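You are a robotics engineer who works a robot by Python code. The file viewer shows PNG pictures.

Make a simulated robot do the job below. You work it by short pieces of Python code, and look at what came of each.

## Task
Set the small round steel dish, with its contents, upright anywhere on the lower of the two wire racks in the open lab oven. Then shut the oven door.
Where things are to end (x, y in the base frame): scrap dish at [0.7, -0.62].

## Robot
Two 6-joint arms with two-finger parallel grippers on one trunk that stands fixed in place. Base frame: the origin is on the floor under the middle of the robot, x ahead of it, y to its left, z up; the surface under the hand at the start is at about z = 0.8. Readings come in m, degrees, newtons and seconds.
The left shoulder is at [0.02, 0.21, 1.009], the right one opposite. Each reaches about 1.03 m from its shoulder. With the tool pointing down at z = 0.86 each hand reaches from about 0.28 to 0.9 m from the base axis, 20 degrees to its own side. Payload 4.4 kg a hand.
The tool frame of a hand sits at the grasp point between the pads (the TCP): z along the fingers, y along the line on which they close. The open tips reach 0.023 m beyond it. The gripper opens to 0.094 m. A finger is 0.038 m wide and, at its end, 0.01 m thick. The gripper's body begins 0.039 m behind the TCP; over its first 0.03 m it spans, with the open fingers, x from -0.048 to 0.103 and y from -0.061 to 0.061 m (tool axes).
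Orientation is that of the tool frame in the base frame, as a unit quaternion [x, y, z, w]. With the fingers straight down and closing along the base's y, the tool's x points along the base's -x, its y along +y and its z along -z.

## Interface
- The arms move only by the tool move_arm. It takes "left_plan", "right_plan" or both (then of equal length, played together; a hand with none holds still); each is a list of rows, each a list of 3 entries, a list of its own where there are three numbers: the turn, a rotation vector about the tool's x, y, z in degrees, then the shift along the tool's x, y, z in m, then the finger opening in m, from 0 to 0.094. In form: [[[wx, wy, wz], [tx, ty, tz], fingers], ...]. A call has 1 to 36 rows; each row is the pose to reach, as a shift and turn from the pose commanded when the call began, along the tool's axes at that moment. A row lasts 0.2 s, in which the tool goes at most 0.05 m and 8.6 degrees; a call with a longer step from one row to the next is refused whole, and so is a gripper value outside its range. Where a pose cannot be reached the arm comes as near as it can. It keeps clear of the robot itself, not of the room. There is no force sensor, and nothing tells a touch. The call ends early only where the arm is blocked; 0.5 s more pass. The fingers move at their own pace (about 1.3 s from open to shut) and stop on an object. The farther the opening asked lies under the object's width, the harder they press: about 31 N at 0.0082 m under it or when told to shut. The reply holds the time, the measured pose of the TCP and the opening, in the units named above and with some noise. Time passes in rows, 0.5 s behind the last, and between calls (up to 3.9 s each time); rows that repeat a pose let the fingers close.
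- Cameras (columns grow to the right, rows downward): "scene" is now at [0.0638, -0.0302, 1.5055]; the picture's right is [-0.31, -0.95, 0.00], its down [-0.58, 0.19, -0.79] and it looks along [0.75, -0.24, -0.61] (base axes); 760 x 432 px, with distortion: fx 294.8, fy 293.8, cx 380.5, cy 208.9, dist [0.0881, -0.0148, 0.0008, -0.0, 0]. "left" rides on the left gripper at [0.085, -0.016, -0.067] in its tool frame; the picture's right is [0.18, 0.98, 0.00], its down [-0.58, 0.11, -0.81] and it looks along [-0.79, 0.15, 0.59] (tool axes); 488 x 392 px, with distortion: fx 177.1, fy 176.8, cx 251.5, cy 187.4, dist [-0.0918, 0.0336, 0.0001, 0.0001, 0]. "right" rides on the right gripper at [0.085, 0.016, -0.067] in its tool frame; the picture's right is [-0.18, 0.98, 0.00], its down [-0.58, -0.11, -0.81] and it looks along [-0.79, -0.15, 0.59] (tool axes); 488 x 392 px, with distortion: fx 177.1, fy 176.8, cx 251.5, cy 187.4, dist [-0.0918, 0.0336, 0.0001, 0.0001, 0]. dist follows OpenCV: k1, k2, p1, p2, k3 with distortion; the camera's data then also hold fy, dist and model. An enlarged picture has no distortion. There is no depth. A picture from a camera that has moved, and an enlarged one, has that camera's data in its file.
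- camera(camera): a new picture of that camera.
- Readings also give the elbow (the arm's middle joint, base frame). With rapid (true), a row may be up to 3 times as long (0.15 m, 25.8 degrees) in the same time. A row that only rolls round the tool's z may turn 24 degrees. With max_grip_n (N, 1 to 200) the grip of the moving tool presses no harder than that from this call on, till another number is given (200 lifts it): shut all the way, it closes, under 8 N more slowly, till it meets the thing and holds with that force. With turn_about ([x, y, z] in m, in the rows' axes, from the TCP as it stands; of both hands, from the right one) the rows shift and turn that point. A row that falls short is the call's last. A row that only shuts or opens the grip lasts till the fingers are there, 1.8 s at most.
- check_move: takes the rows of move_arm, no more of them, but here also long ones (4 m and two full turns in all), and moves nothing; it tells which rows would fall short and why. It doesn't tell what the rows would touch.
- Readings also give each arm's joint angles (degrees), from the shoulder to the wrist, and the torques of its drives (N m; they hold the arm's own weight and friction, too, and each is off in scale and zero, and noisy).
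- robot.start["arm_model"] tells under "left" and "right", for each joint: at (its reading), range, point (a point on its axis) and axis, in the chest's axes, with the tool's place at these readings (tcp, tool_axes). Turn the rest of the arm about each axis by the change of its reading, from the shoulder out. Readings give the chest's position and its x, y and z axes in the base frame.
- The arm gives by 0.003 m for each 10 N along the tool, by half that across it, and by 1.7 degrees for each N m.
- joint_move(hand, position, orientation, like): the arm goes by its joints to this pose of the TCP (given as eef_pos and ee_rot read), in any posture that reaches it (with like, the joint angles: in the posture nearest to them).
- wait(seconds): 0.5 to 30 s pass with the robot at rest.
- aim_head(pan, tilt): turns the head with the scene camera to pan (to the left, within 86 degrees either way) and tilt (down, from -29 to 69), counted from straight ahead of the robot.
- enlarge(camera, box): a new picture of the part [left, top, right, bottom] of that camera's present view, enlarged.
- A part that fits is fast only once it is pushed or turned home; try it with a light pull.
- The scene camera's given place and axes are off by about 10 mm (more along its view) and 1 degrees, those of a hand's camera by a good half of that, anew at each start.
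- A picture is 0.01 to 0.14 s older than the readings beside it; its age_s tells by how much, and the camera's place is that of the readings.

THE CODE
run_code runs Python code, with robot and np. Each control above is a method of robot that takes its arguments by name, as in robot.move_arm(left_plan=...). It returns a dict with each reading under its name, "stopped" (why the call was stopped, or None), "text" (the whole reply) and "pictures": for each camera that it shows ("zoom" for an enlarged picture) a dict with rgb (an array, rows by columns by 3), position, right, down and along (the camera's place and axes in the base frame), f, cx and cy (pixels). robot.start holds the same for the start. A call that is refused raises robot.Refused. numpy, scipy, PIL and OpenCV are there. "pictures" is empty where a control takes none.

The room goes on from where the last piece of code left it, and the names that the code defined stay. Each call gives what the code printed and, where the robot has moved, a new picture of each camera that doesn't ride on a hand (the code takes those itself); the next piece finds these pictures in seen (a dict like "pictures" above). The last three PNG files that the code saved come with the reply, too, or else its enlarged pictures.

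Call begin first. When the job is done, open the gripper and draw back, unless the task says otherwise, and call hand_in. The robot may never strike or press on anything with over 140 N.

Request:
begin()

```text
The code runs in /workdir/runs/start0.
time: 0.0
left_eef_pos: [0.3592, -0.0778, 1.3868]
left_ee_rot: [0.267, 0.964, 0.0, 0.001]
left_width: 0.094
left_joint angles: [-60.7, 19.3, 0.0, 79.8, -9.9, 98.4, 29.7]
left_joint torques: [-3.44, -13.48, 0.36, -10.71, -1.1, -0.05, -0.13]
left_elbow: [0.1128, 0.2007, 1.4695]
right_eef_pos: [0.4176, -0.4759, 1.3744]
right_ee_rot: [0.267, 0.964, 0.0, 0.001]
right_width: 0.0939
right_joint angles: [-0.3, 0.6, 0.0, 78.7, -20.4, 100.2, 27.6]
right_joint torques: [-4.56, -12.85, 0.23, -9.67, -1.1, -0.02, 0.04]
right_elbow: [0.0662, -0.3697, 1.449]
chest position: [-0.0004, 0.0009, 1.0095]
chest axes: [[1.0, 0.0, 0.0], [0.0, 1.0, 0.0], [0.0, 0.0, 1.0]]
head pan, tilt: [-17.8, 37.5]
at 0 s; pictures: scene
```

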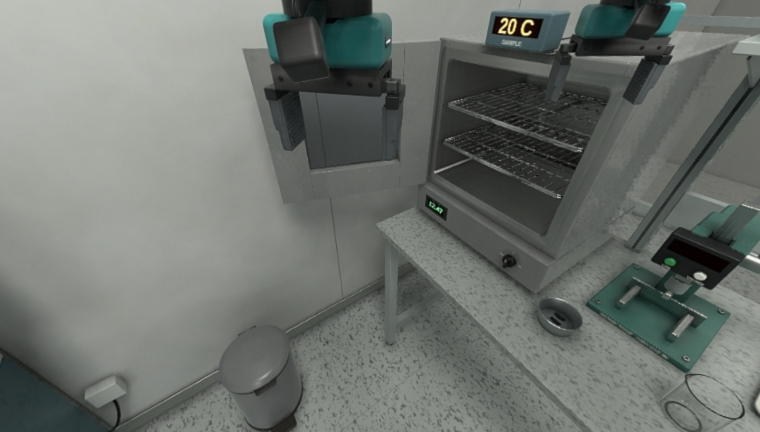

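```python
import numpy as np, json
from PIL import Image
print(robot.start.keys())
print(robot.start['arm_model'])
p=robot.start['pictures']['scene']
print({k:v for k,v in p.items() if k!='rgb'})
Image.fromarray(p['rgb']).resize((1520,864),Image.LANCZOS).save('s.png')
for c in ['left','right']:
    r=robot.camera(camera=c)
    q=r['pictures'][c]
    print({k:v for k,v in q.items() if k!='rgb'})
    Image.fromarray(q['rgb']).resize((976,784),Image.LANCZOS).save(c+'.png')
print(r['text'])
```

```text
dict_keys(['stopped', 'text', 'time', 'left_eef_pos', 'left_ee_rot', 'left_width', 'left_joint angles', 'left_joint torques', 'left_elbow', 'right_eef_pos', 'right_ee_rot', 'right_width', 'right_joint angles', 'right_joint torques', 'right_elbow', 'chest position', 'chest axes', 'head pan, tilt', 'pictures', 'arm_model'])
{'left': {'at': [-60.68, 19.25, 0.0, 79.78, -9.87, 98.41, 29.7], 'range': [[-129.0, 129.0], [-84.0, 118.0], [0.0, 0.0], [2.0, 147.0], [-164.0, 164.0], [-115.0, 115.0], [-172.0, 172.0]], 'point': [[0.02, 0.1484, -0.1677], [0.02, 0.2096, 0.0], [0.0427, 0.2171, 0.1382], [0.1145, 0.1984, 0.4597], [0.175, 0.1047, 0.5171], [0.3584, -0.078, 0.5545], [0.3585, -0.078, 0.4845]], 'axis': [[0.0, 0.3429, 0.9394], [0.8719, 0.4601, -0.1679], [0.0, 0.0, 0.0], [0.8719, 0.4601, -0.1679], [-0.4837, 0.8627, -0.1477], [0.8722, 0.4892, 0.0016], [-0.0021, 0.0005, 1.0]], 'slides': [False, False, False, False, False, False, False], 'tcp': [0.3588, -0.0781, 0.3775], 'tool_axes': [[-0.8571, 0.5151, -0.0021], [0.5151, 0.8571, 0.0007], [0.0021, -0.0005, -1.0]]}, 'right': {'at': [-0.35, 0.57, 0.0, 78.66, -20.39, 100.23, 27.62], 'range': [[-129.0, 129.0], [-84.0, 118.0], [0.0, 0.0], [2.0, 147.0], [-164.0, 164.0], [-115.0, 115.0], [-172.0, 172.0]], 'point': [[0.02, -0.1484, -0.1677], [0.02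, -0.2096, 0.0], [0.0214, -0.2577, 0.1318], [0.0656, -0.3696, 0.4389], [0.1744, -0.3903, 0.4978], [0.4176, -0.4756, 0.5426], [0.4176, -0.4756, 0.4726]], 'axis': [[0.0, 0.3429, -0.9394], [-0.006, 0.9394, 0.3429], [0.0, 0.0, 0.0], [-0.006, 0.9394, 0.3429], [0.9824, -0.0585, 0.1776], [0.0595, 0.9982, 0.0], [0.0, 0.0, -1.0]], 'slides': [False, False, False, False, False, False, False], 'tcp': [0.4177, -0.4756, 0.3656], 'tool_axes': [[-0.8569, 0.5155, 0.0], [0.5155, 0.8569, 0.0], [0.0, 0.0, -1.0]]}}
{'position': array([ 0.0638, -0.0302,  1.5055]), 'right': array([-0.306, -0.952,  0.   ]), 'down': array([-0.5801,  0.1865, -0.7929]), 'along': array([ 0.7548, -0.2427, -0.6094]), 'f': 294.8, 'cx': 380.5, 'cy': 208.9, 'fy': 293.8, 'dist': array([ 0.0881, -0.0148,  0.0008, -0.    ,  0.    ]), 'model': 'radial', 'age_s': 0.12}
{'position': array([ 0.278 , -0.0479,  1.4524]), 'right': array([ 0.3485,  0.9373, -0.0016]), 'down': array([ 0.553 , -0.2043,  0.8077]), 'along': array([ 0.7567, -0.2824, -0.5896]), 'f': 177.1, 'cx': 251.5, 'cy': 187.4, 'fy': 176.8, 'dist': array([-0.0918,  0.0336,  0.0001,  0.0001,  0.    ]), 'model': 'radial', 'age_s': 0.105}
{'position': array([ 0.3525, -0.4183,  1.4414]), 'right': array([ 6.637e-01,  7.480e-01, -2.000e-04]), 'down': array([ 0.4437, -0.3935,  0.8052]), 'along': array([ 0.6021, -0.5345, -0.593 ]), 'f': 177.1, 'cx': 251.5, 'cy': 187.4, 'fy': 176.8, 'dist': array([-0.0918,  0.0336,  0.0001,  0.0001,  0.    ]), 'model': 'radial', 'age_s': 0.094}
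taken
at 0 s; pictures: s.png, left.png, right.png
```

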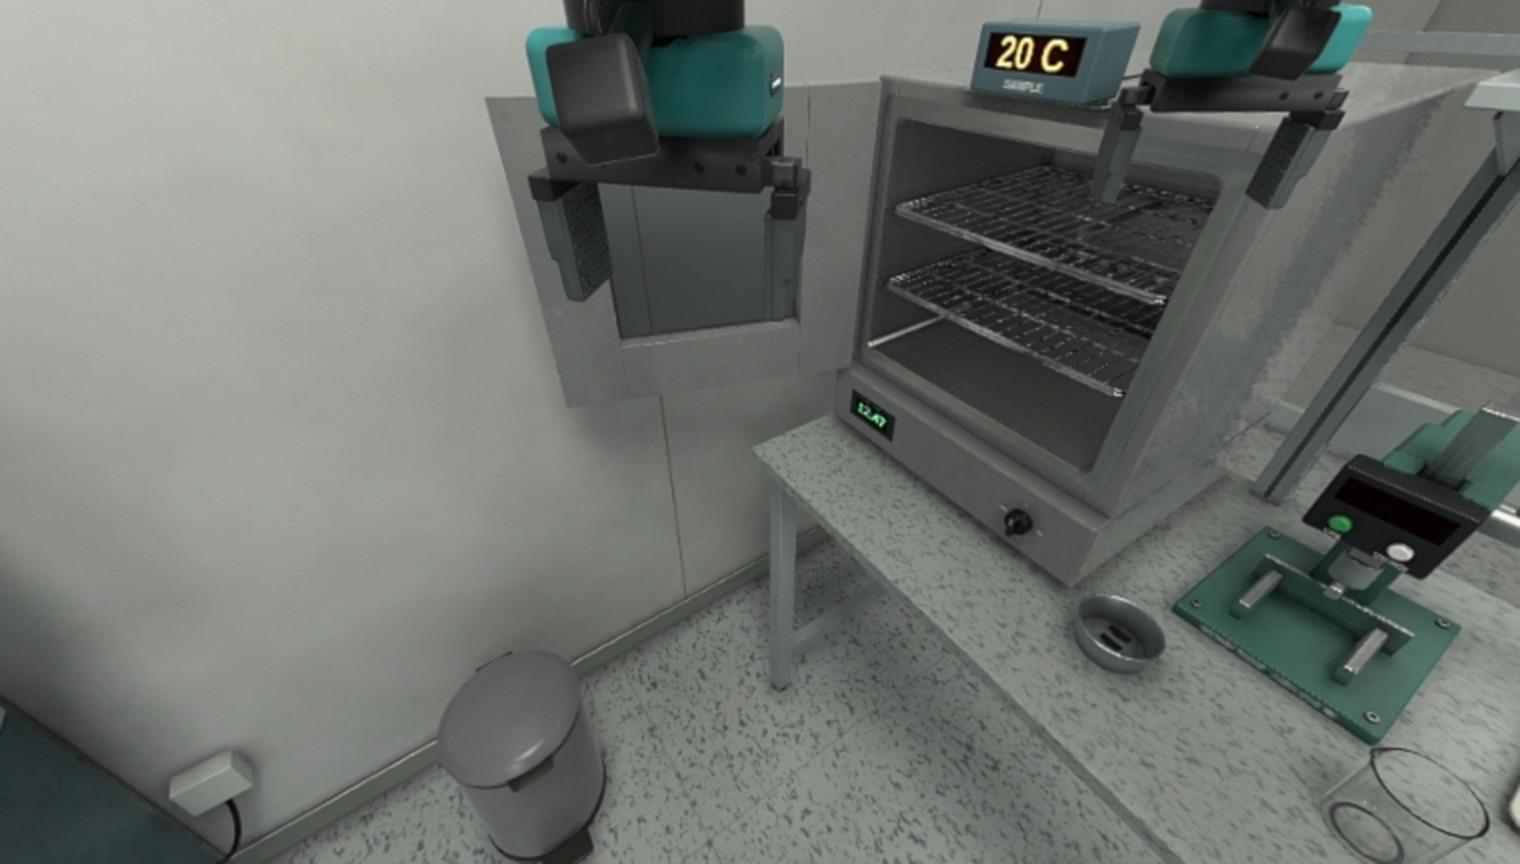

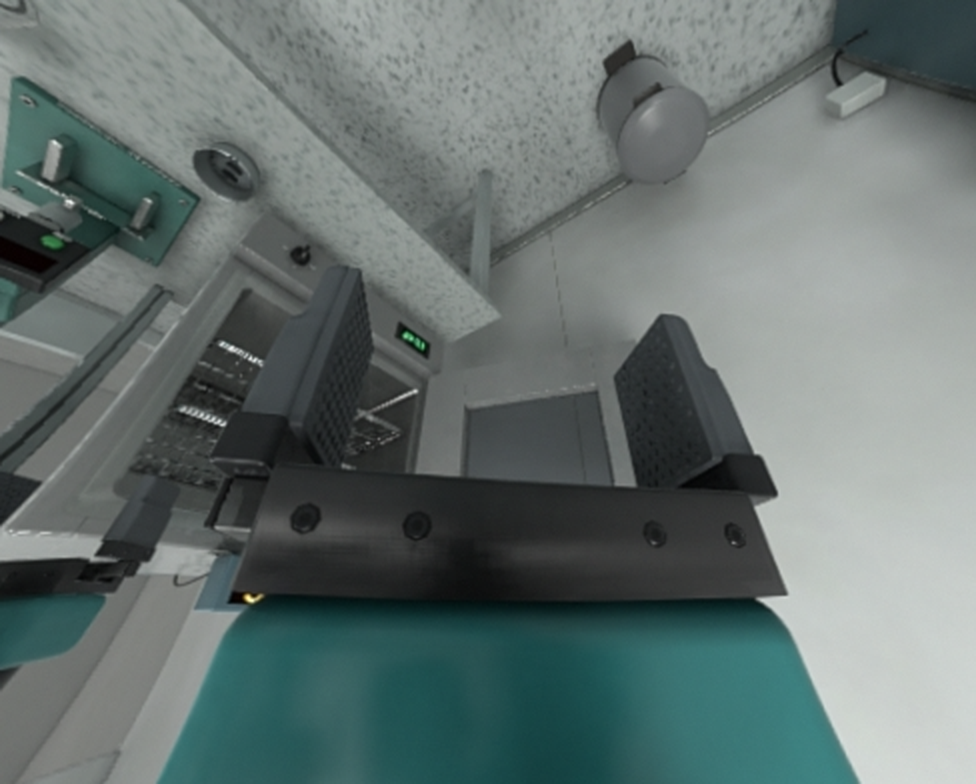

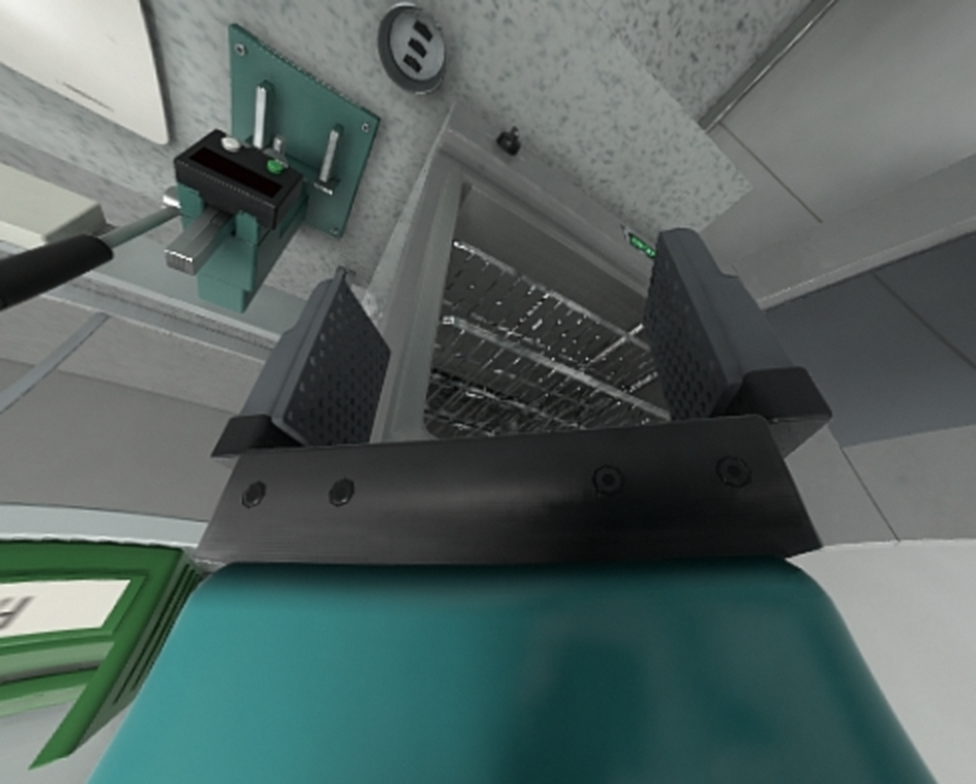

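```python
import cv2
from scipy.spatial.transform import Rotation as R
def ray(p,u,v):
    K=np.array([[p['f'],0,p['cx']],[0,p.get('fy',p['f']),p['cy']],[0,0,1.]])
    d=np.array(p['dist'],float) if p.get('dist') is not None else np.zeros(5)
    x=cv2.undistortPointsIter(np.array([[[u,v]]],float),K,d,None,None,(3,100,1e-9))[0,0]
    w=x[0]*p['right']+x[1]*p['down']+p['along']
    return np.array(p['position']),w/np.linalg.norm(w)
def onz(p,u,v,z):
    o,w=ray(p,u,v); return o+w*(z-o[2])/w[2]
def onplane(p,u,v,p0,n):
    o,w=ray(p,u,v); return o+w*np.dot(np.array(p0)-o,n)/np.dot(w,n)
def proj(p,P):
    P=np.atleast_2d(np.array(P,float))-p['position']
    c=np.stack([P@p['right'],P@p['down'],P@p['along']],1)
    K=np.array([[p['f'],0,p['cx']],[0,p.get('fy',p['f']),p['cy']],[0,0,1.]])
    d=np.array(p['dist'],float) if p.get('dist') is not None else np.zeros(5)
    return cv2.projectPoints(c,np.zeros(3),np.zeros(3),K,d)[0][:,0]
def tri(obs):
    A=np.zeros((3,3));b=np.zeros(3);rs=[]
    for p,u,v in obs:
        o,w=ray(p,u,v);M=np.eye(3)-np.outer(w,w);A+=M;b+=M@o;rs.append((o,M))
    X=np.linalg.solve(A,b)
    return X,[round(float(np.linalg.norm(M@(X-o))),4) for o,M in rs]
def save(p,name,s=2):
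    im=Image.fromarray(p['rgb']);im.resize((int(im.width*s),int(im.height*s)),Image.LANCZOS).save(name)
np.set_printoptions(precision=4,suppress=True)
S0=robot.start['pictures']['scene']
L0=robot.camera(camera='left')['pictures']['left']
R0=robot.camera(camera='right')['pictures']['right']
Z1=robot.enlarge(camera='scene',box=[400,20,660,320])['pictures']['zoom']
Z2=robot.enlarge(camera='scene',box=[510,270,610,350])['pictures']['zoom']
print(Z1['rgb'].shape,{k:v for k,v in Z1.items() if k!='rgb'})
print(Z2['rgb'].shape)
save(Z1,'z1.png',1.5);save(Z2,'z2.png',1)
print(tri([(S0,560,316),(L0,113,85),(R0,207,24)]))
```

```text
(434, 760, 3) {'position': array([ 0.0638, -0.0302,  1.5055]), 'right': array([-0.306, -0.952,  0.   ]), 'down': array([-0.5801,  0.1865, -0.7929]), 'along': array([ 0.7548, -0.2427, -0.6094]), 'f': 435.6, 'cx': 203.2, 'cy': 271.6, 'age_s': 0.12}
(434, 760, 3)
(array([ 0.3452, -0.5715,  0.8462]), [0.007, 0.0032, 0.0043])
at 0 s; pictures: z1.png, z2.png
```

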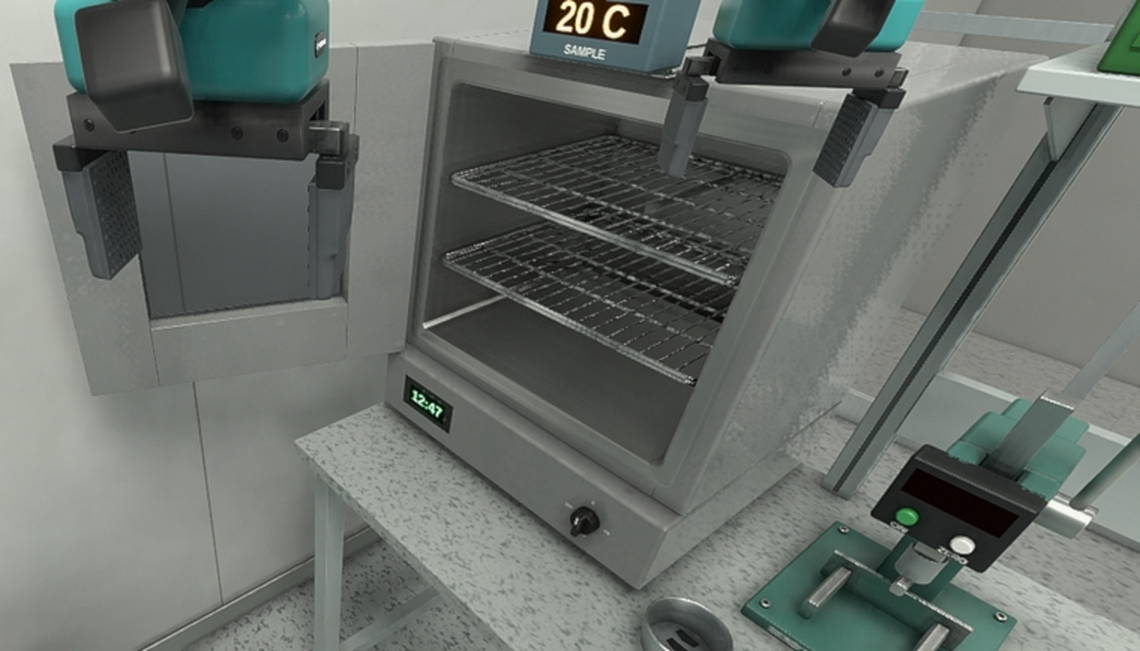

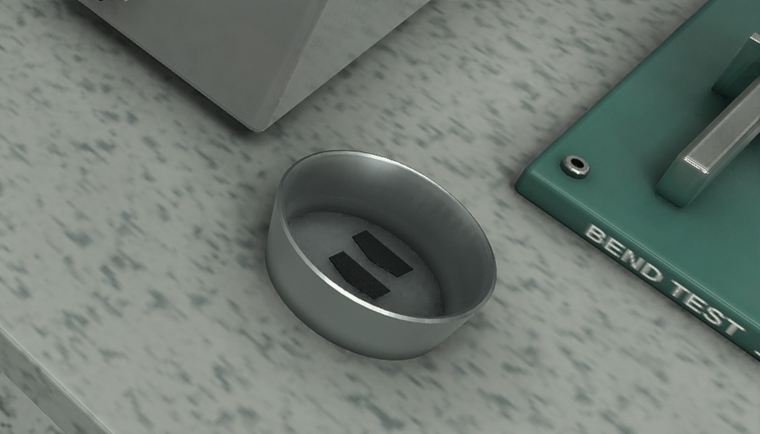

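```python
r=robot.aim_head(pan=-65,tilt=40);print(r['text']);S1=r['pictures']['scene'];save(S1,'a.png')
r=robot.aim_head(pan=-35,tilt=30);S2=r['pictures']['scene'];save(S2,'b.png')
r=robot.aim_head(pan=15,tilt=25);S3=r['pictures']['scene'];save(S3,'c.png')
print(S1['position'],S2['position'],S3['position'])
```

```text
time: 1.6
left_eef_pos: [0.3592, -0.0778, 1.3868]
left_ee_rot: [0.267, 0.964, 0.0, 0.001]
left_width: 0.094
left_joint angles: [-60.7, 19.3, 0.0, 79.8, -9.9, 98.4, 29.7]
left_joint torques: [-3.73, -13.39, 0.14, -10.91, -1.06, -0.03, -0.1]
left_elbow: [0.1128, 0.2007, 1.4695]
right_eef_pos: [0.4176, -0.4759, 1.3744]
right_ee_rot: [0.267, 0.964, 0.0, 0.001]
right_width: 0.0939
right_joint angles: [-0.3, 0.6, 0.0, 78.7, -20.4, 100.2, 27.6]
right_joint torques: [-4.7, -12.82, 0.14, -9.81, -1.1, -0.05, 0.04]
right_elbow: [0.0662, -0.3697, 1.449]
chest position: [-0.0004, 0.0009, 1.0095]
chest axes: [[1.0, 0.0, 0.0], [0.0, 1.0, 0.0], [0.0, 0.0, 1.0]]
head pan, tilt: [-65.0, 40.1]
Traceback (most recent call last):
  File "code3", line 2, in <module>
    r=robot.aim_head(pan=-65,tilt=40);print(r['text']);S1=r['pictures']['scene'];save(S1,'a.png')
                                                          ~~~~~~~~~~~~~^^^^^^^^^
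KeyError: 'scene'
at 2 s; pictures: scene
```

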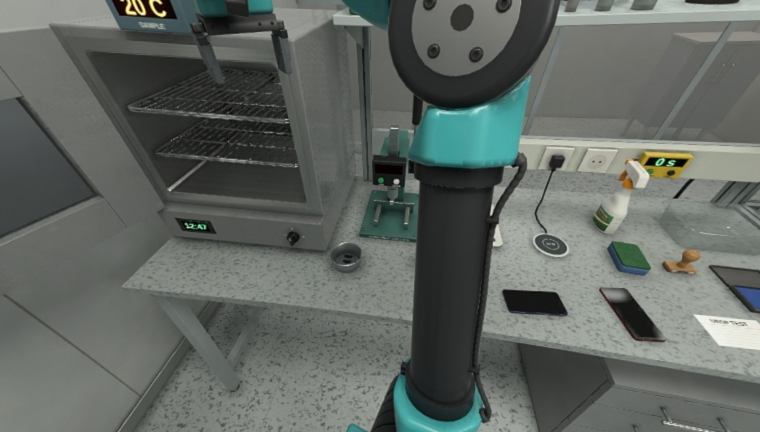

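```python
def cam(c='scene'): return robot.camera(camera=c)['pictures'][c]
def zoom(c,box): return robot.enlarge(camera=c,box=box)['pictures']['zoom']
S1=cam();save(S1,'a.png')
r=robot.aim_head(pan=-38,tilt=30);S2=cam();save(S2,'b.png')
r=robot.aim_head(pan=15,tilt=25);S3=cam();save(S3,'c.png')
print(S1['position'],S2['position'],S3['position'])
```

```text
[ 0.0108 -0.0875  1.5012] [ 0.0515 -0.0638  1.5187] [0.0722 0.0273 1.5279]
at 4 s; pictures: scene, a.png, b.png, c.png
```

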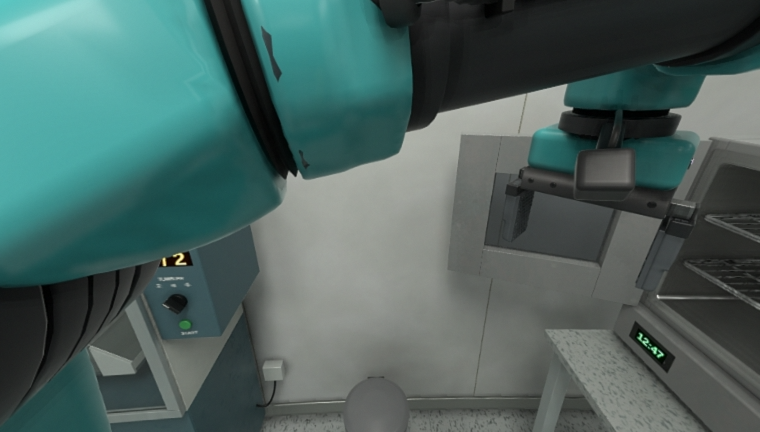

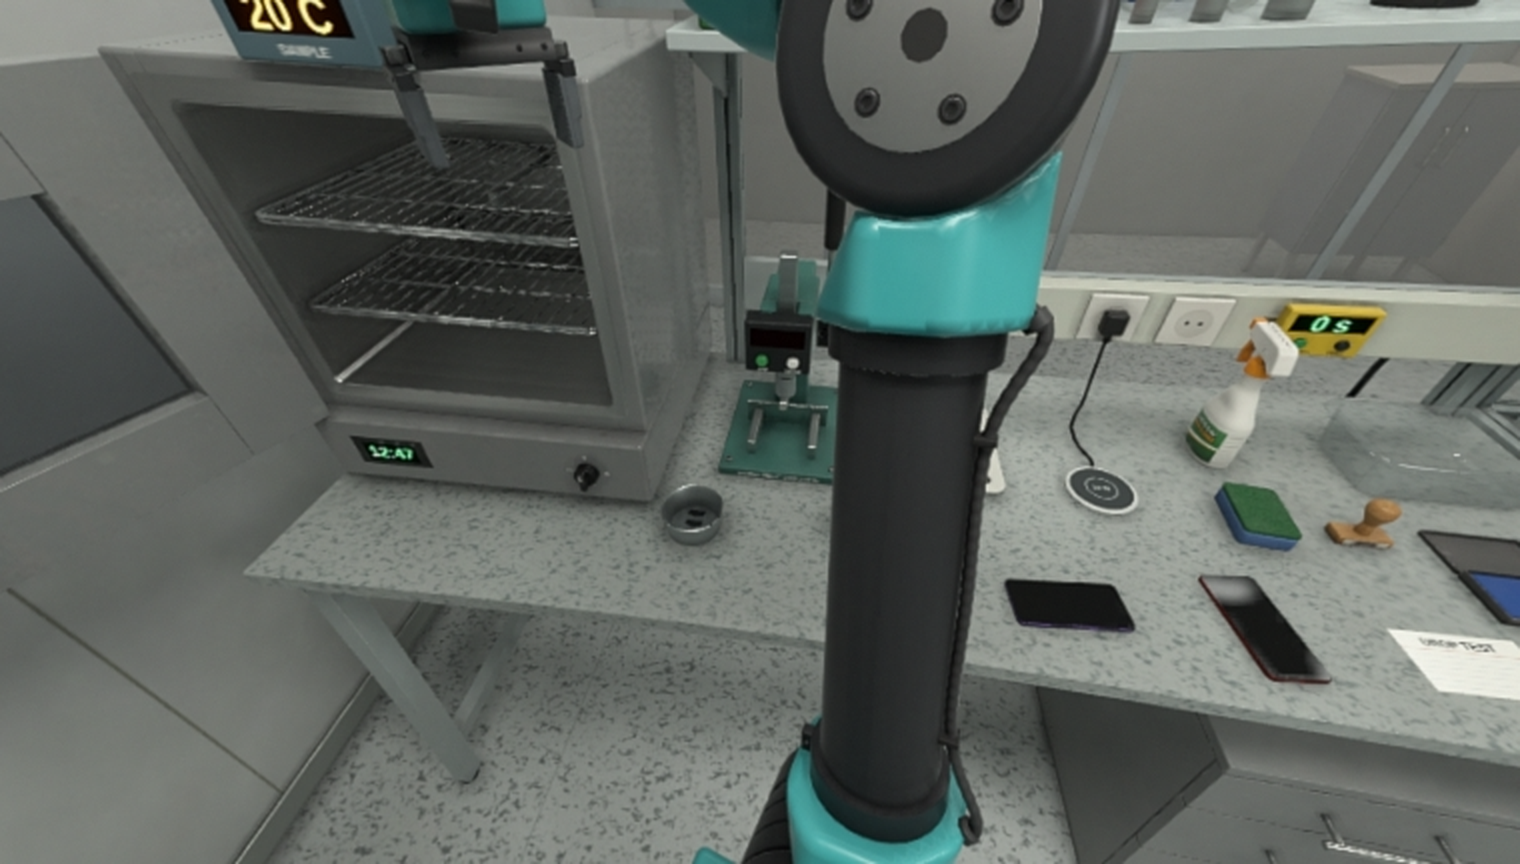

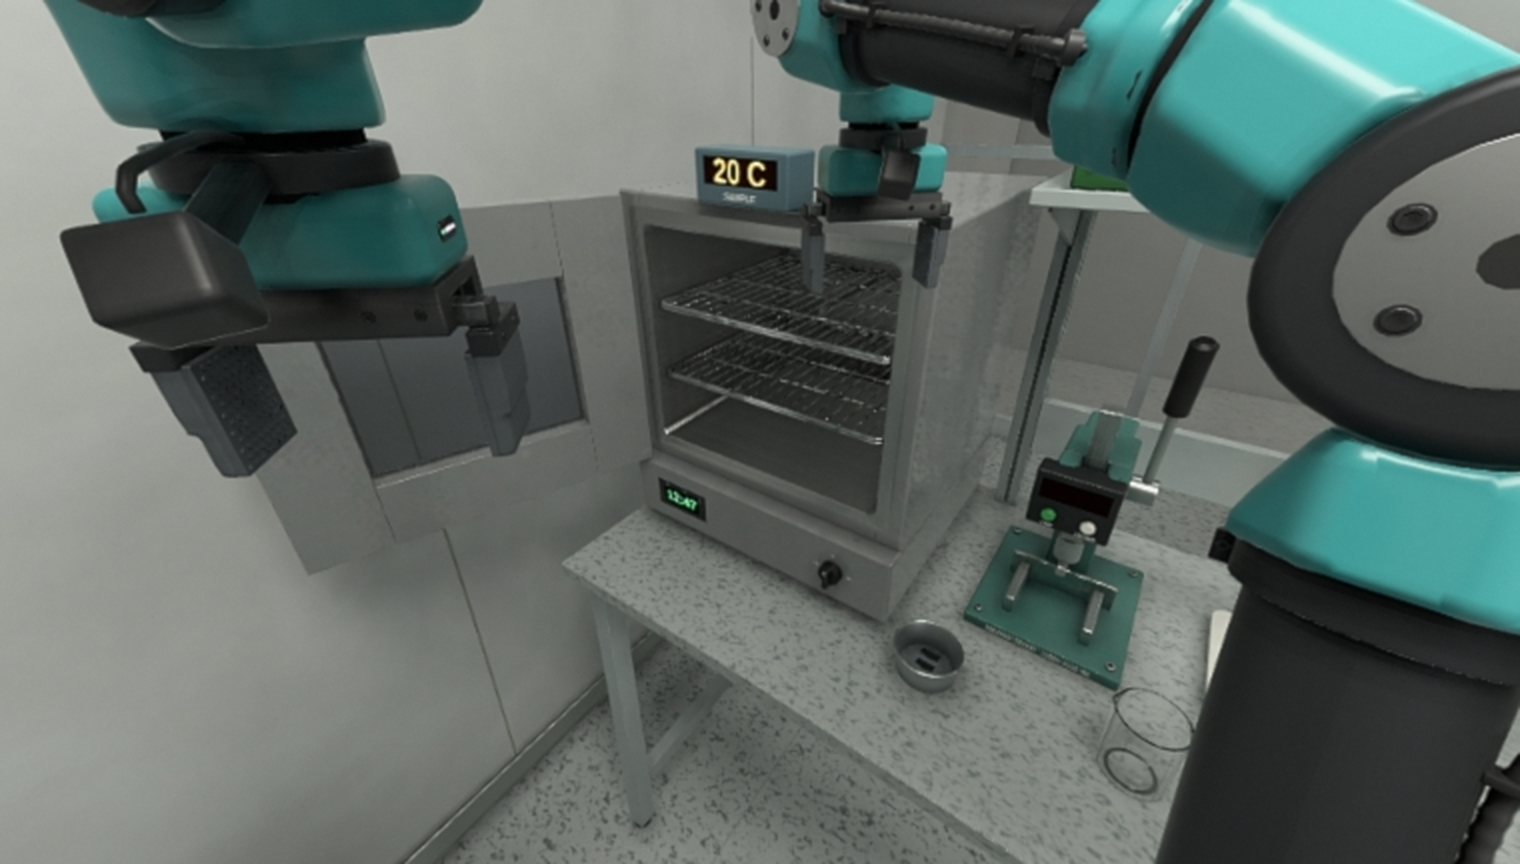

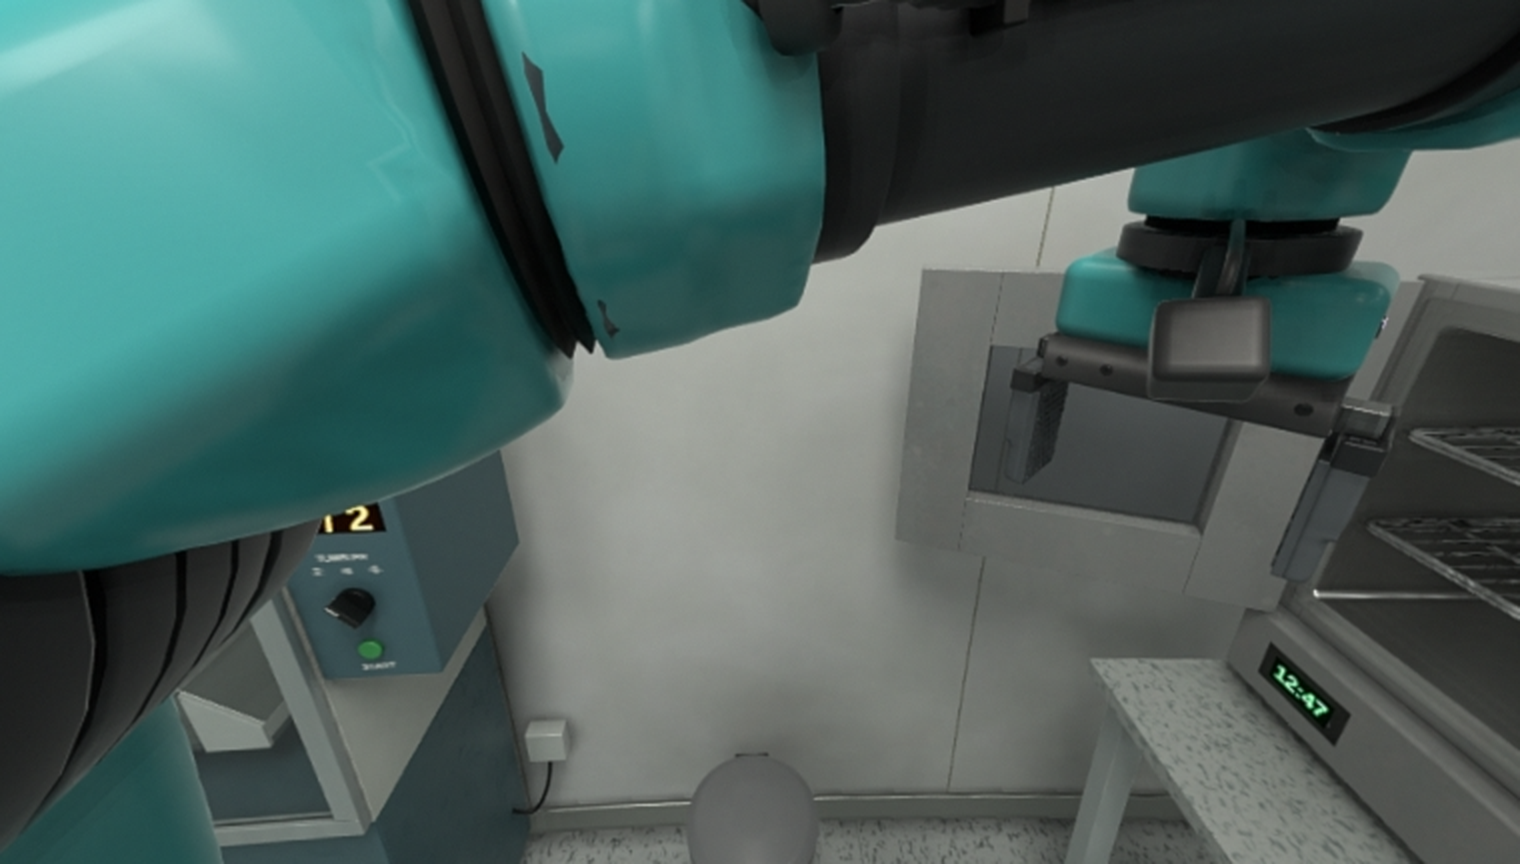

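```python
def T(*a): return tri([(p,u/2-.25,v/2-.25) for p,u,v in a])
print('table corner',T((S0,753,450),(L0,500,316),(R0,751,186),(S1,245,572),(S2,563,564),(S3,1091,659)))
print('oven br',T((S0,1073,587),(L0,268,208),(R0,453,100),(S2,884,620),(S1,650,500)))
print('oven tl',T((S0,882,76),(S1,100,48),(S2,621,190),(S3,1421,276)))
print('door bf',T((S0,567,407),(S2,309,574),(S3,896,540)))
print('door tf',T((S0,486,98),(S3,923,268)))
print('win bl',T((S0,622,340),(S2,374,480),(S3,968,492),(L0,598,388)))
print('win br',T((S0,798,319),(S2,587,419),(S3,1198,525),(L0,466,407),(S1,193,391)))
print('lr fl',T((S0,888,283),(S1,311,304),(S2,668,372),(S3,1369,526)))
print('ur fl',T((S0,896,209),(S1,257,215),(S2,663,304),(S3,1411,435)))
print('lr fr',T((S0,1120,395),(R0,455,243),(S2,880,441)))
print('ur fr',T((S0,1162,301),(R0,447,320),(S2,888,360)))
print('knob',T((S0,1016,522),(R0,509,141),(S2,828,574),(L0,301,255),(S1,585,476)))
print('plate corner',T((S0,1196,603),(R0,366,128),(S2,979,607),(L0,187,201)))
print('plate corner2',T((S0,1372,717),(R0,240,50),(S2,1110,666),(L0,28,100)))
```

```text
table corner (array([ 0.8634, -0.2698,  0.798 ]), [0.0066, 0.0111, 0.0042, 0.0134, 0.0096, 0.0108])
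oven br (array([ 0.4232, -0.5788,  0.8241]), [0.0079, 0.0054, 0.0016, 0.0028, 0.0082])
oven tl (array([ 0.8653, -0.4507,  1.3809]), [0.0012, 0.0026, 0.0037, 0.0062])
door bf (array([0.7838, 0.0223, 1.0129]), [0.0019, 0.003, 0.0044])
door tf (array([0.864 , 0.0277, 1.3792]), [0.0026, 0.0026])
win bl (array([ 0.8915, -0.0713,  1.0473]), [0.0035, 0.0085, 0.004, 0.009])
win br (array([ 0.8151, -0.3274,  1.0823]), [0.0051, 0.007, 0.0079, 0.0079, 0.0082])
lr fl (array([ 0.7813, -0.4545,  1.1323]), [0.0013, 0.0032, 0.003, 0.0063])
ur fl (array([ 0.8046, -0.4655,  1.2311]), [0.0011, 0.003, 0.0041, 0.0069])
lr fr (array([ 0.4855, -0.6065,  1.0939]), [0.0018, 0.0013, 0.0015])
ur fr (array([ 0.4883, -0.6062,  1.2127]), [0.0016, 0.0006, 0.0015])
knob (array([ 0.5044, -0.5417,  0.8783]), [0.0035, 0.0008, 0.0043, 0.0086, 0.0088])
plate corner (array([ 0.355 , -0.7066,  0.8297]), [0.0051, 0.0038, 0.0048, 0.0057])
plate corner2 (array([ 0.1936, -0.7471,  0.8395]), [0.0049, 0.0055, 0.0049, 0.0047])
at 4 s; pictures: none, as the robot has not moved
```

```python
from scipy.spatial.transform import Slerp
last=dict(robot.start)
CMD={h:(np.array(last[h+'_eef_pos'],float),R.from_quat(last[h+'_ee_rot'])) for h in ['left','right']}
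W={'left':0.094,'right':0.094}
def pose(h): return np.array(last[h+'_eef_pos'],float),R.from_quat(last[h+'_ee_rot'])
def frame(yaw,pitch,roll=0):
    # tool z: heading yaw, pitch below horizontal; roll 0 = camera (tool +x) on the upper side
    y,p=np.radians([yaw,pitch])
    z=np.array([np.cos(y)*np.cos(p),np.sin(y)*np.cos(p),-np.sin(p)])
    x=np.array([np.cos(y)*np.sin(p),np.sin(y)*np.sin(p),np.cos(p)])
    return R.from_matrix(np.stack([x,np.cross(z,x),z],1))*R.from_euler('z',roll,degrees=True)
def rel(h,P,Q,w,base=None):
    p0,q0=base or CMD[h]
    return [list(map(float,(q0.inv()*Q).as_rotvec(degrees=True))),list(map(float,q0.inv().apply(np.array(P)-p0))),float(w)]
def interp(h,way,step=0.03,ast=6,ease=False):
    p,q=CMD[h];out=[]
    for P,Q in way:
        P=np.array(P,float);Q=q if Q is None else Q
        n=max(1,int(np.ceil(max(np.linalg.norm(P-p)/step,np.degrees((q.inv()*Q).magnitude())/ast))))
        if ease: n=int(np.ceil(n*1.57))+1
        s=Slerp([0,1],R.concatenate([q,Q]))
        for i in range(1,n+1):
            t=i/n
            if ease: t=(1-np.cos(np.pi*t))/2
            out.append((p+(P-p)*t,s(min(1,t))))
        p,q=P,Q
    return out
def status(h):
    p,q=pose(h)
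    print(h,'t',last['time'],'pos',p,'err',p-CMD[h][0],'aerr',round(np.degrees((q.inv()*CMD[h][1]).magnitude()),2),'w',last[h+'_width'],'\n  J',last[h+'_joint angles'],'\n  T',last[h+'_joint torques'],'elbow',last[h+'_elbow'],'stopped',last['stopped'])
def play(h,pts,w=None,quiet=False,**kw):
    global last
    if w is not None: W[h]=w
    for i in range(0,len(pts),36):
        ch=pts[i:i+36]
        r=robot.move_arm(**{h+'_plan':[rel(h,P,Q,W[h]) for P,Q in ch]},**kw);last=r
        CMD[h]=ch[-1]
        if r['stopped'] or np.linalg.norm(pose(h)[0]-CMD[h][0])>0.012:
            print('STOP/short',r['text']);status(h);CMD[h]=pose(h);return False
    if not quiet: status(h)
    return True
def go(h,P,Q=None,w=None,step=0.03,ast=6,ease=False,quiet=False,**kw):
    return play(h,interp(h,[(P,Q)],step,ast,ease),w,quiet,**kw)
def chk(h,way):
    r=robot.check_move(**{h+'_plan':[rel(h,P,Q,W[h]) for P,Q in way]});print(r['text']);return r
VIEWS=[]
def hview(h,name=None):
    p=cam(h);p['tcp']=pose(h);p['hand']=h;VIEWS.append(p)
    if name: save(p,name)
    return p
print(CMD['right'][1].as_matrix(), frame(-31,90,180).as_matrix())
chk('left',[([0.40,0.10,1.30],frame(-31,70,180))])
chk('right',[([0.42,-0.38,1.30],frame(-50,60,180))])
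```

```text
[[-0.8575  0.5145  0.0019]
 [ 0.5145  0.8575 -0.0005]
 [-0.0019  0.0005 -1.    ]] [[-0.8572  0.515   0.    ]
 [ 0.515   0.8572 -0.    ]
 [-0.     -0.     -1.    ]]
every row is in reach
every row is in reach
at 4 s; pictures: scene
```

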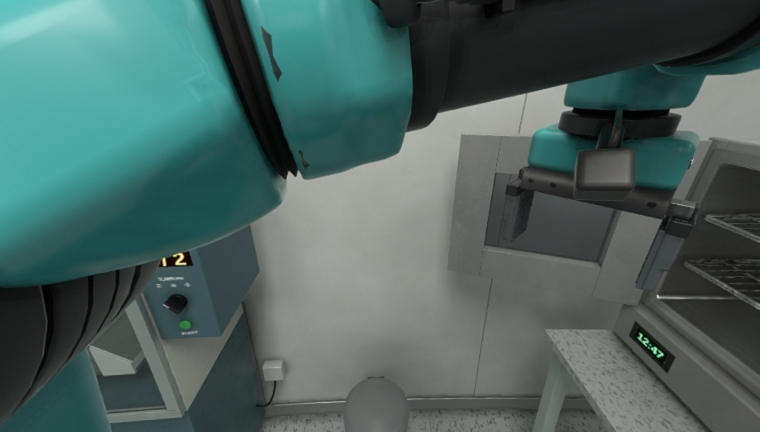

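```python
robot.aim_head(pan=-30,tilt=32)
L0['tcp']=(np.array(robot.start['left_eef_pos']),R.from_quat(robot.start['left_ee_rot']));L0['hand']='left'
R0['tcp']=(np.array(robot.start['right_eef_pos']),R.from_quat(robot.start['right_ee_rot']));R0['hand']='right'
VIEWS+= [L0,R0]
go('left',[0.45,-0.08,1.30],frame(-45,55,180));L1=hview('left','l1.png')
go('left',[0.55,-0.08,1.20],frame(-55,45,180));L2=hview('left','l2.png')
```

```text
left t 7.9 pos [ 0.4502 -0.0798  1.299 ] err [ 0.0002  0.0002 -0.001 ] aerr 0.37 w 0.094 
  J [-52.1, 12.3, 0.0, 105.4, -21.4, 44.3, 15.5] 
  T [-4.19, -12.14, 0.25, -11.81, -1.34, -0.61, -0.06] elbow [0.1068, 0.2599, 1.466] stopped None
left t 9.2 pos [ 0.551  -0.0806  1.1979] err [ 0.001  -0.0006 -0.0021] aerr 0.22 w 0.094 
  J [-39.3, 21.9, 0.0, 105.3, -3.8, 22.6, -17.1] 
  T [-6.45, -17.86, 0.4, -10.98, -0.91, -0.86, -0.11] elbow [0.1821, 0.2245, 1.4487] stopped None
at 9 s; pictures: scene, l1.png, l2.png
```

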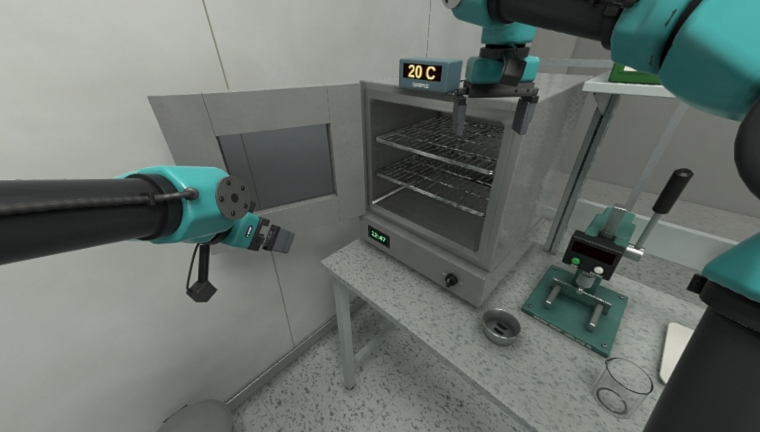

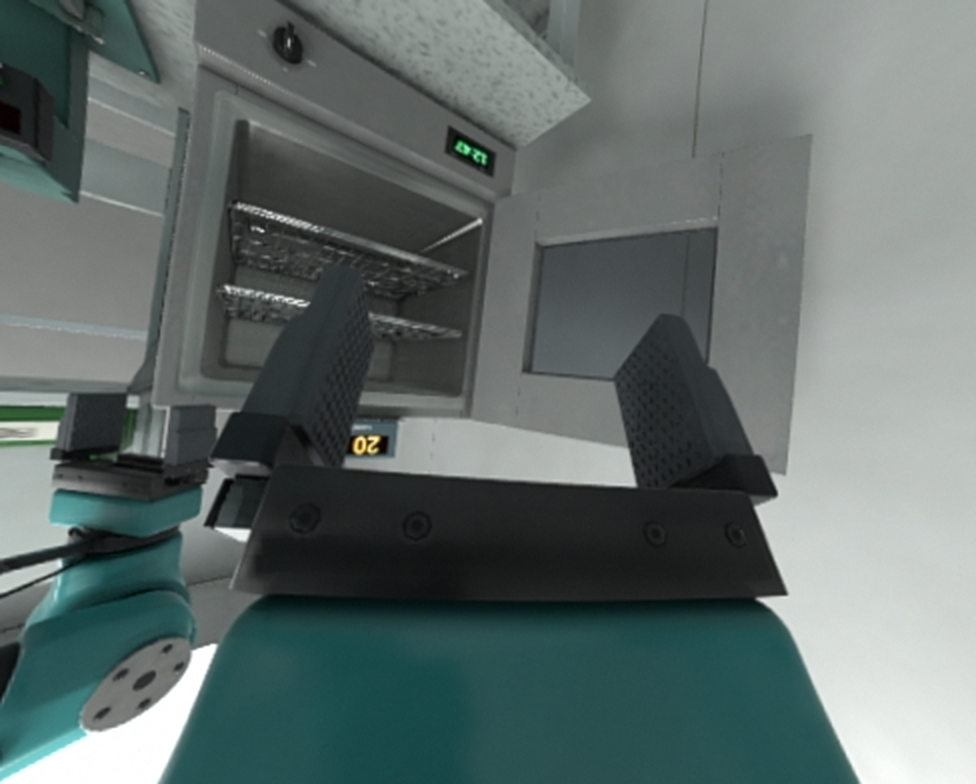

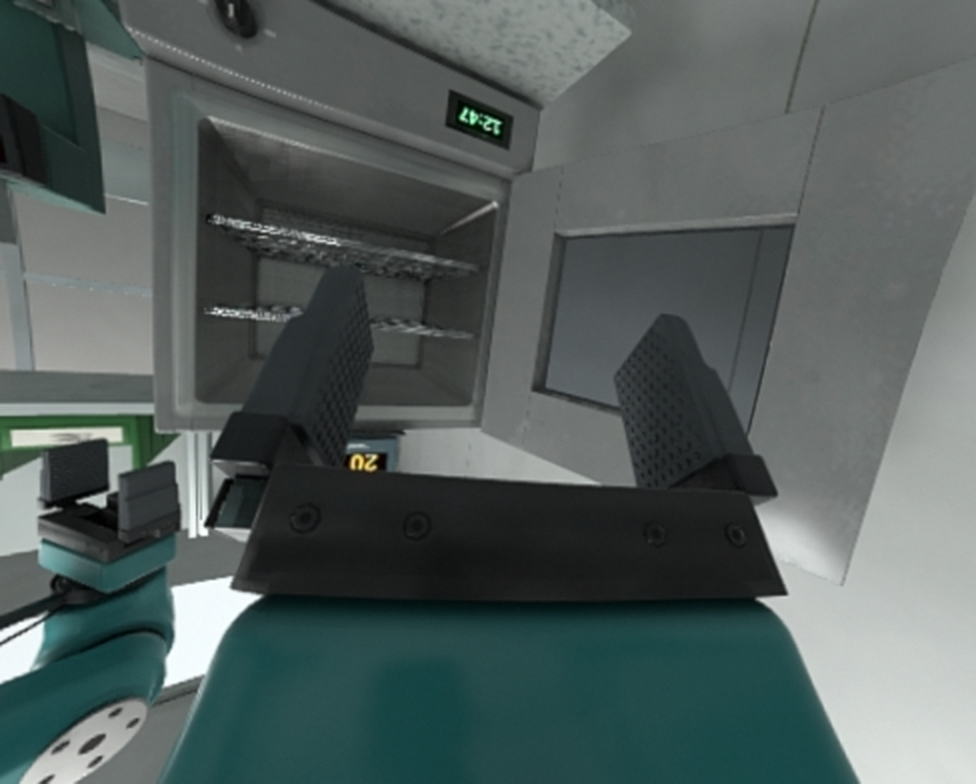

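```python
ZG=zoom('scene',[170,160,310,310]);save(ZG,'zg.png',2)
P,Q=pose('left')
for nm,(u,v) in {}.items(): pass
im=ZG['rgb'].copy();im=cv2.resize(im,None,fx=2,fy=2,interpolation=cv2.INTER_CUBIC)
for x in np.arange(-0.06,0.13,0.02):
    pts=proj(ZG,P+Q.apply([[x,0,-0.2],[x,0,0.04]]))*2+.5
    cv2.line(im,tuple(pts[0].astype(int)),tuple(pts[1].astype(int)),(255,255,0) if abs(x)<1e-6 else (255,0,0),1)
for z in np.arange(-0.2,0.041,0.02):
    pts=proj(ZG,P+Q.apply([[-0.06,0,z],[0.12,0,z]]))*2+.5
    cv2.line(im,tuple(pts[0].astype(int)),tuple(pts[1].astype(int)),(255,255,0) if abs(z)<1e-6 else (255,0,0),1)
Image.fromarray(im).save('zg2.png')
print(Q.inv().apply(ZG['position']-P))
go('left',[0.58,-0.17,1.16],frame(-72,50,180));L3=hview('left','l3.png')
```

```text
[-0.0065 -0.3853 -0.4423]
left t 10.5 pos [ 0.578  -0.1719  1.1562] err [-0.002  -0.0019 -0.0038] aerr 0.28 w 0.094 
  J [-40.4, 35.5, 0.0, 88.4, 10.7, 35.8, -41.6] 
  T [-7.55, -24.66, 0.37, -11.0, -0.62, -0.5, -0.08] elbow [0.254, 0.1473, 1.4122] stopped None
at 10 s; pictures: scene, zg.png, zg2.png, l3.png
```

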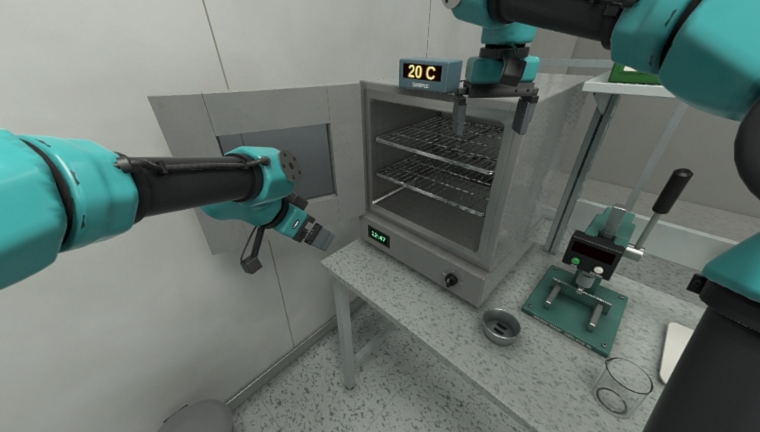

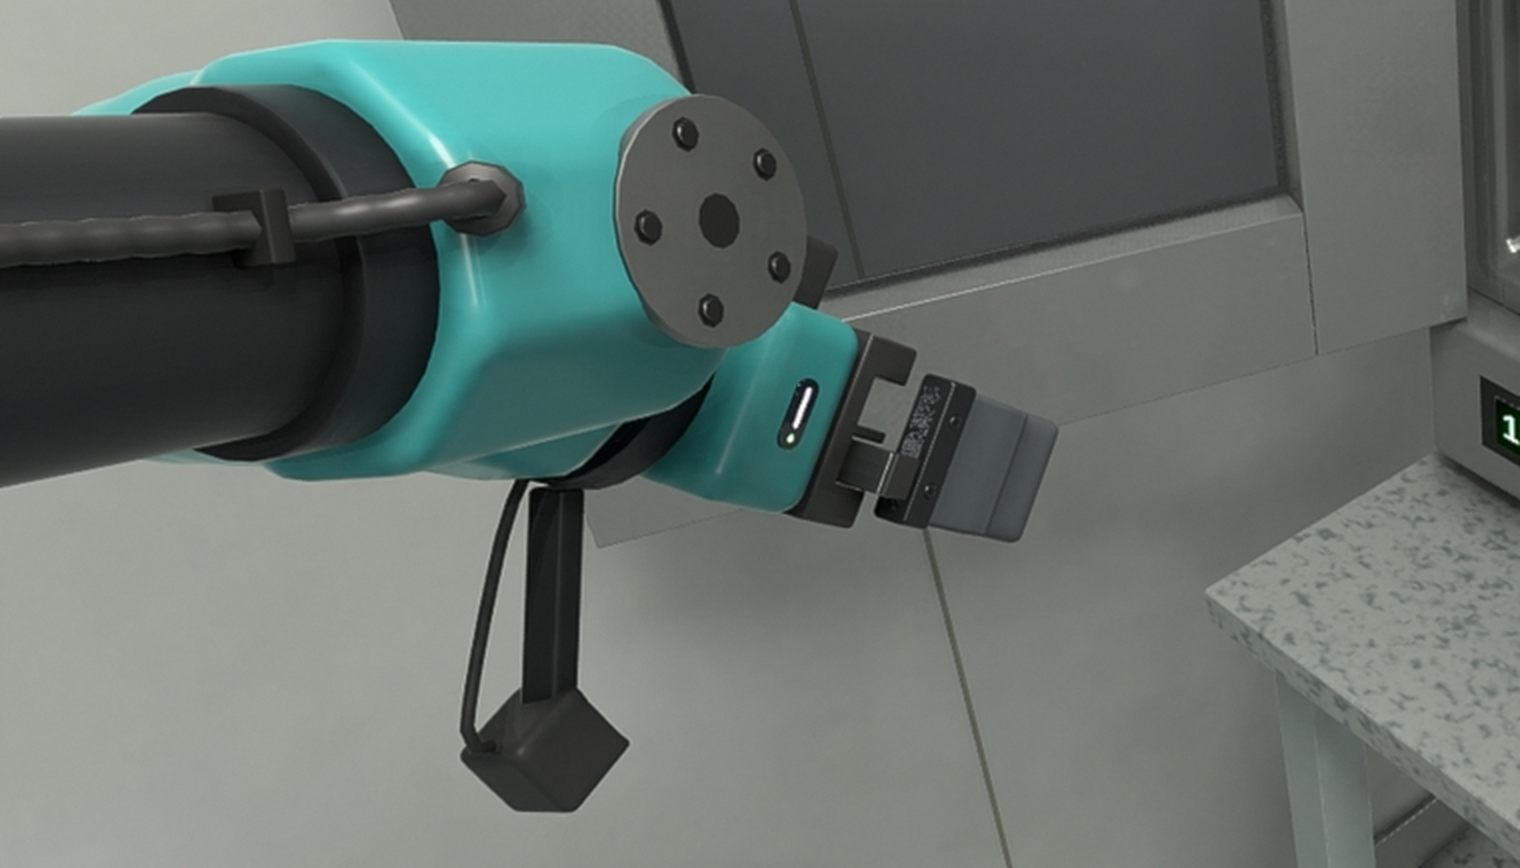

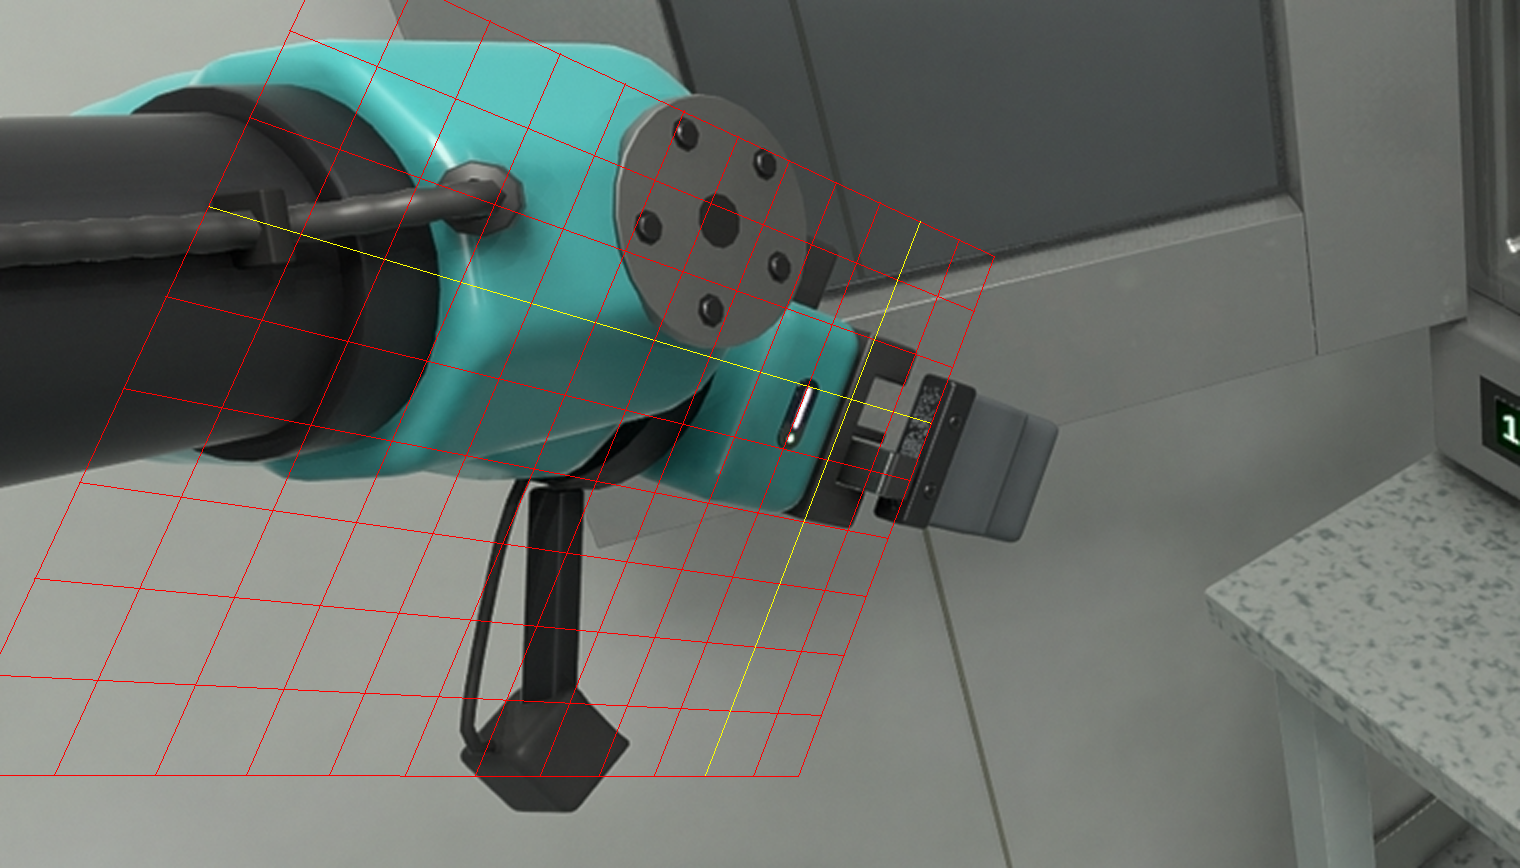

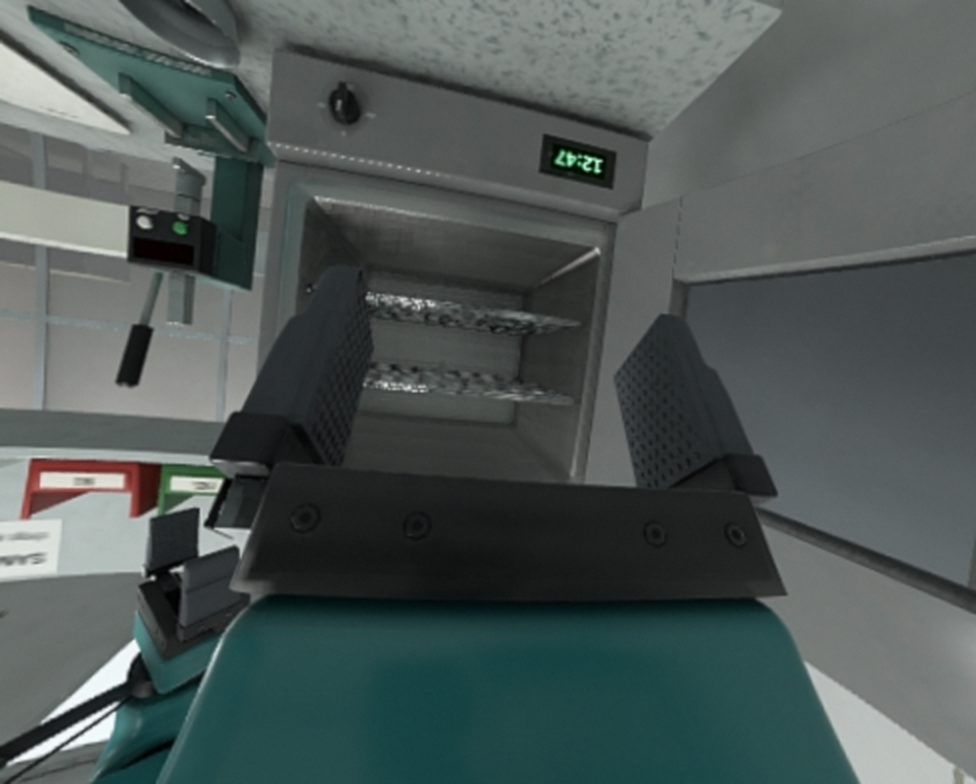

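```python
ZG=zoom('scene',[230,170,350,280]);save(ZG,'zg.png',2)
ZR=zoom('scene',[430,20,570,150]);save(ZR,'zr.png',2)
RV=hview('right','r.png')
```

```text
at 10 s; pictures: zg.png, zr.png, r.png
```

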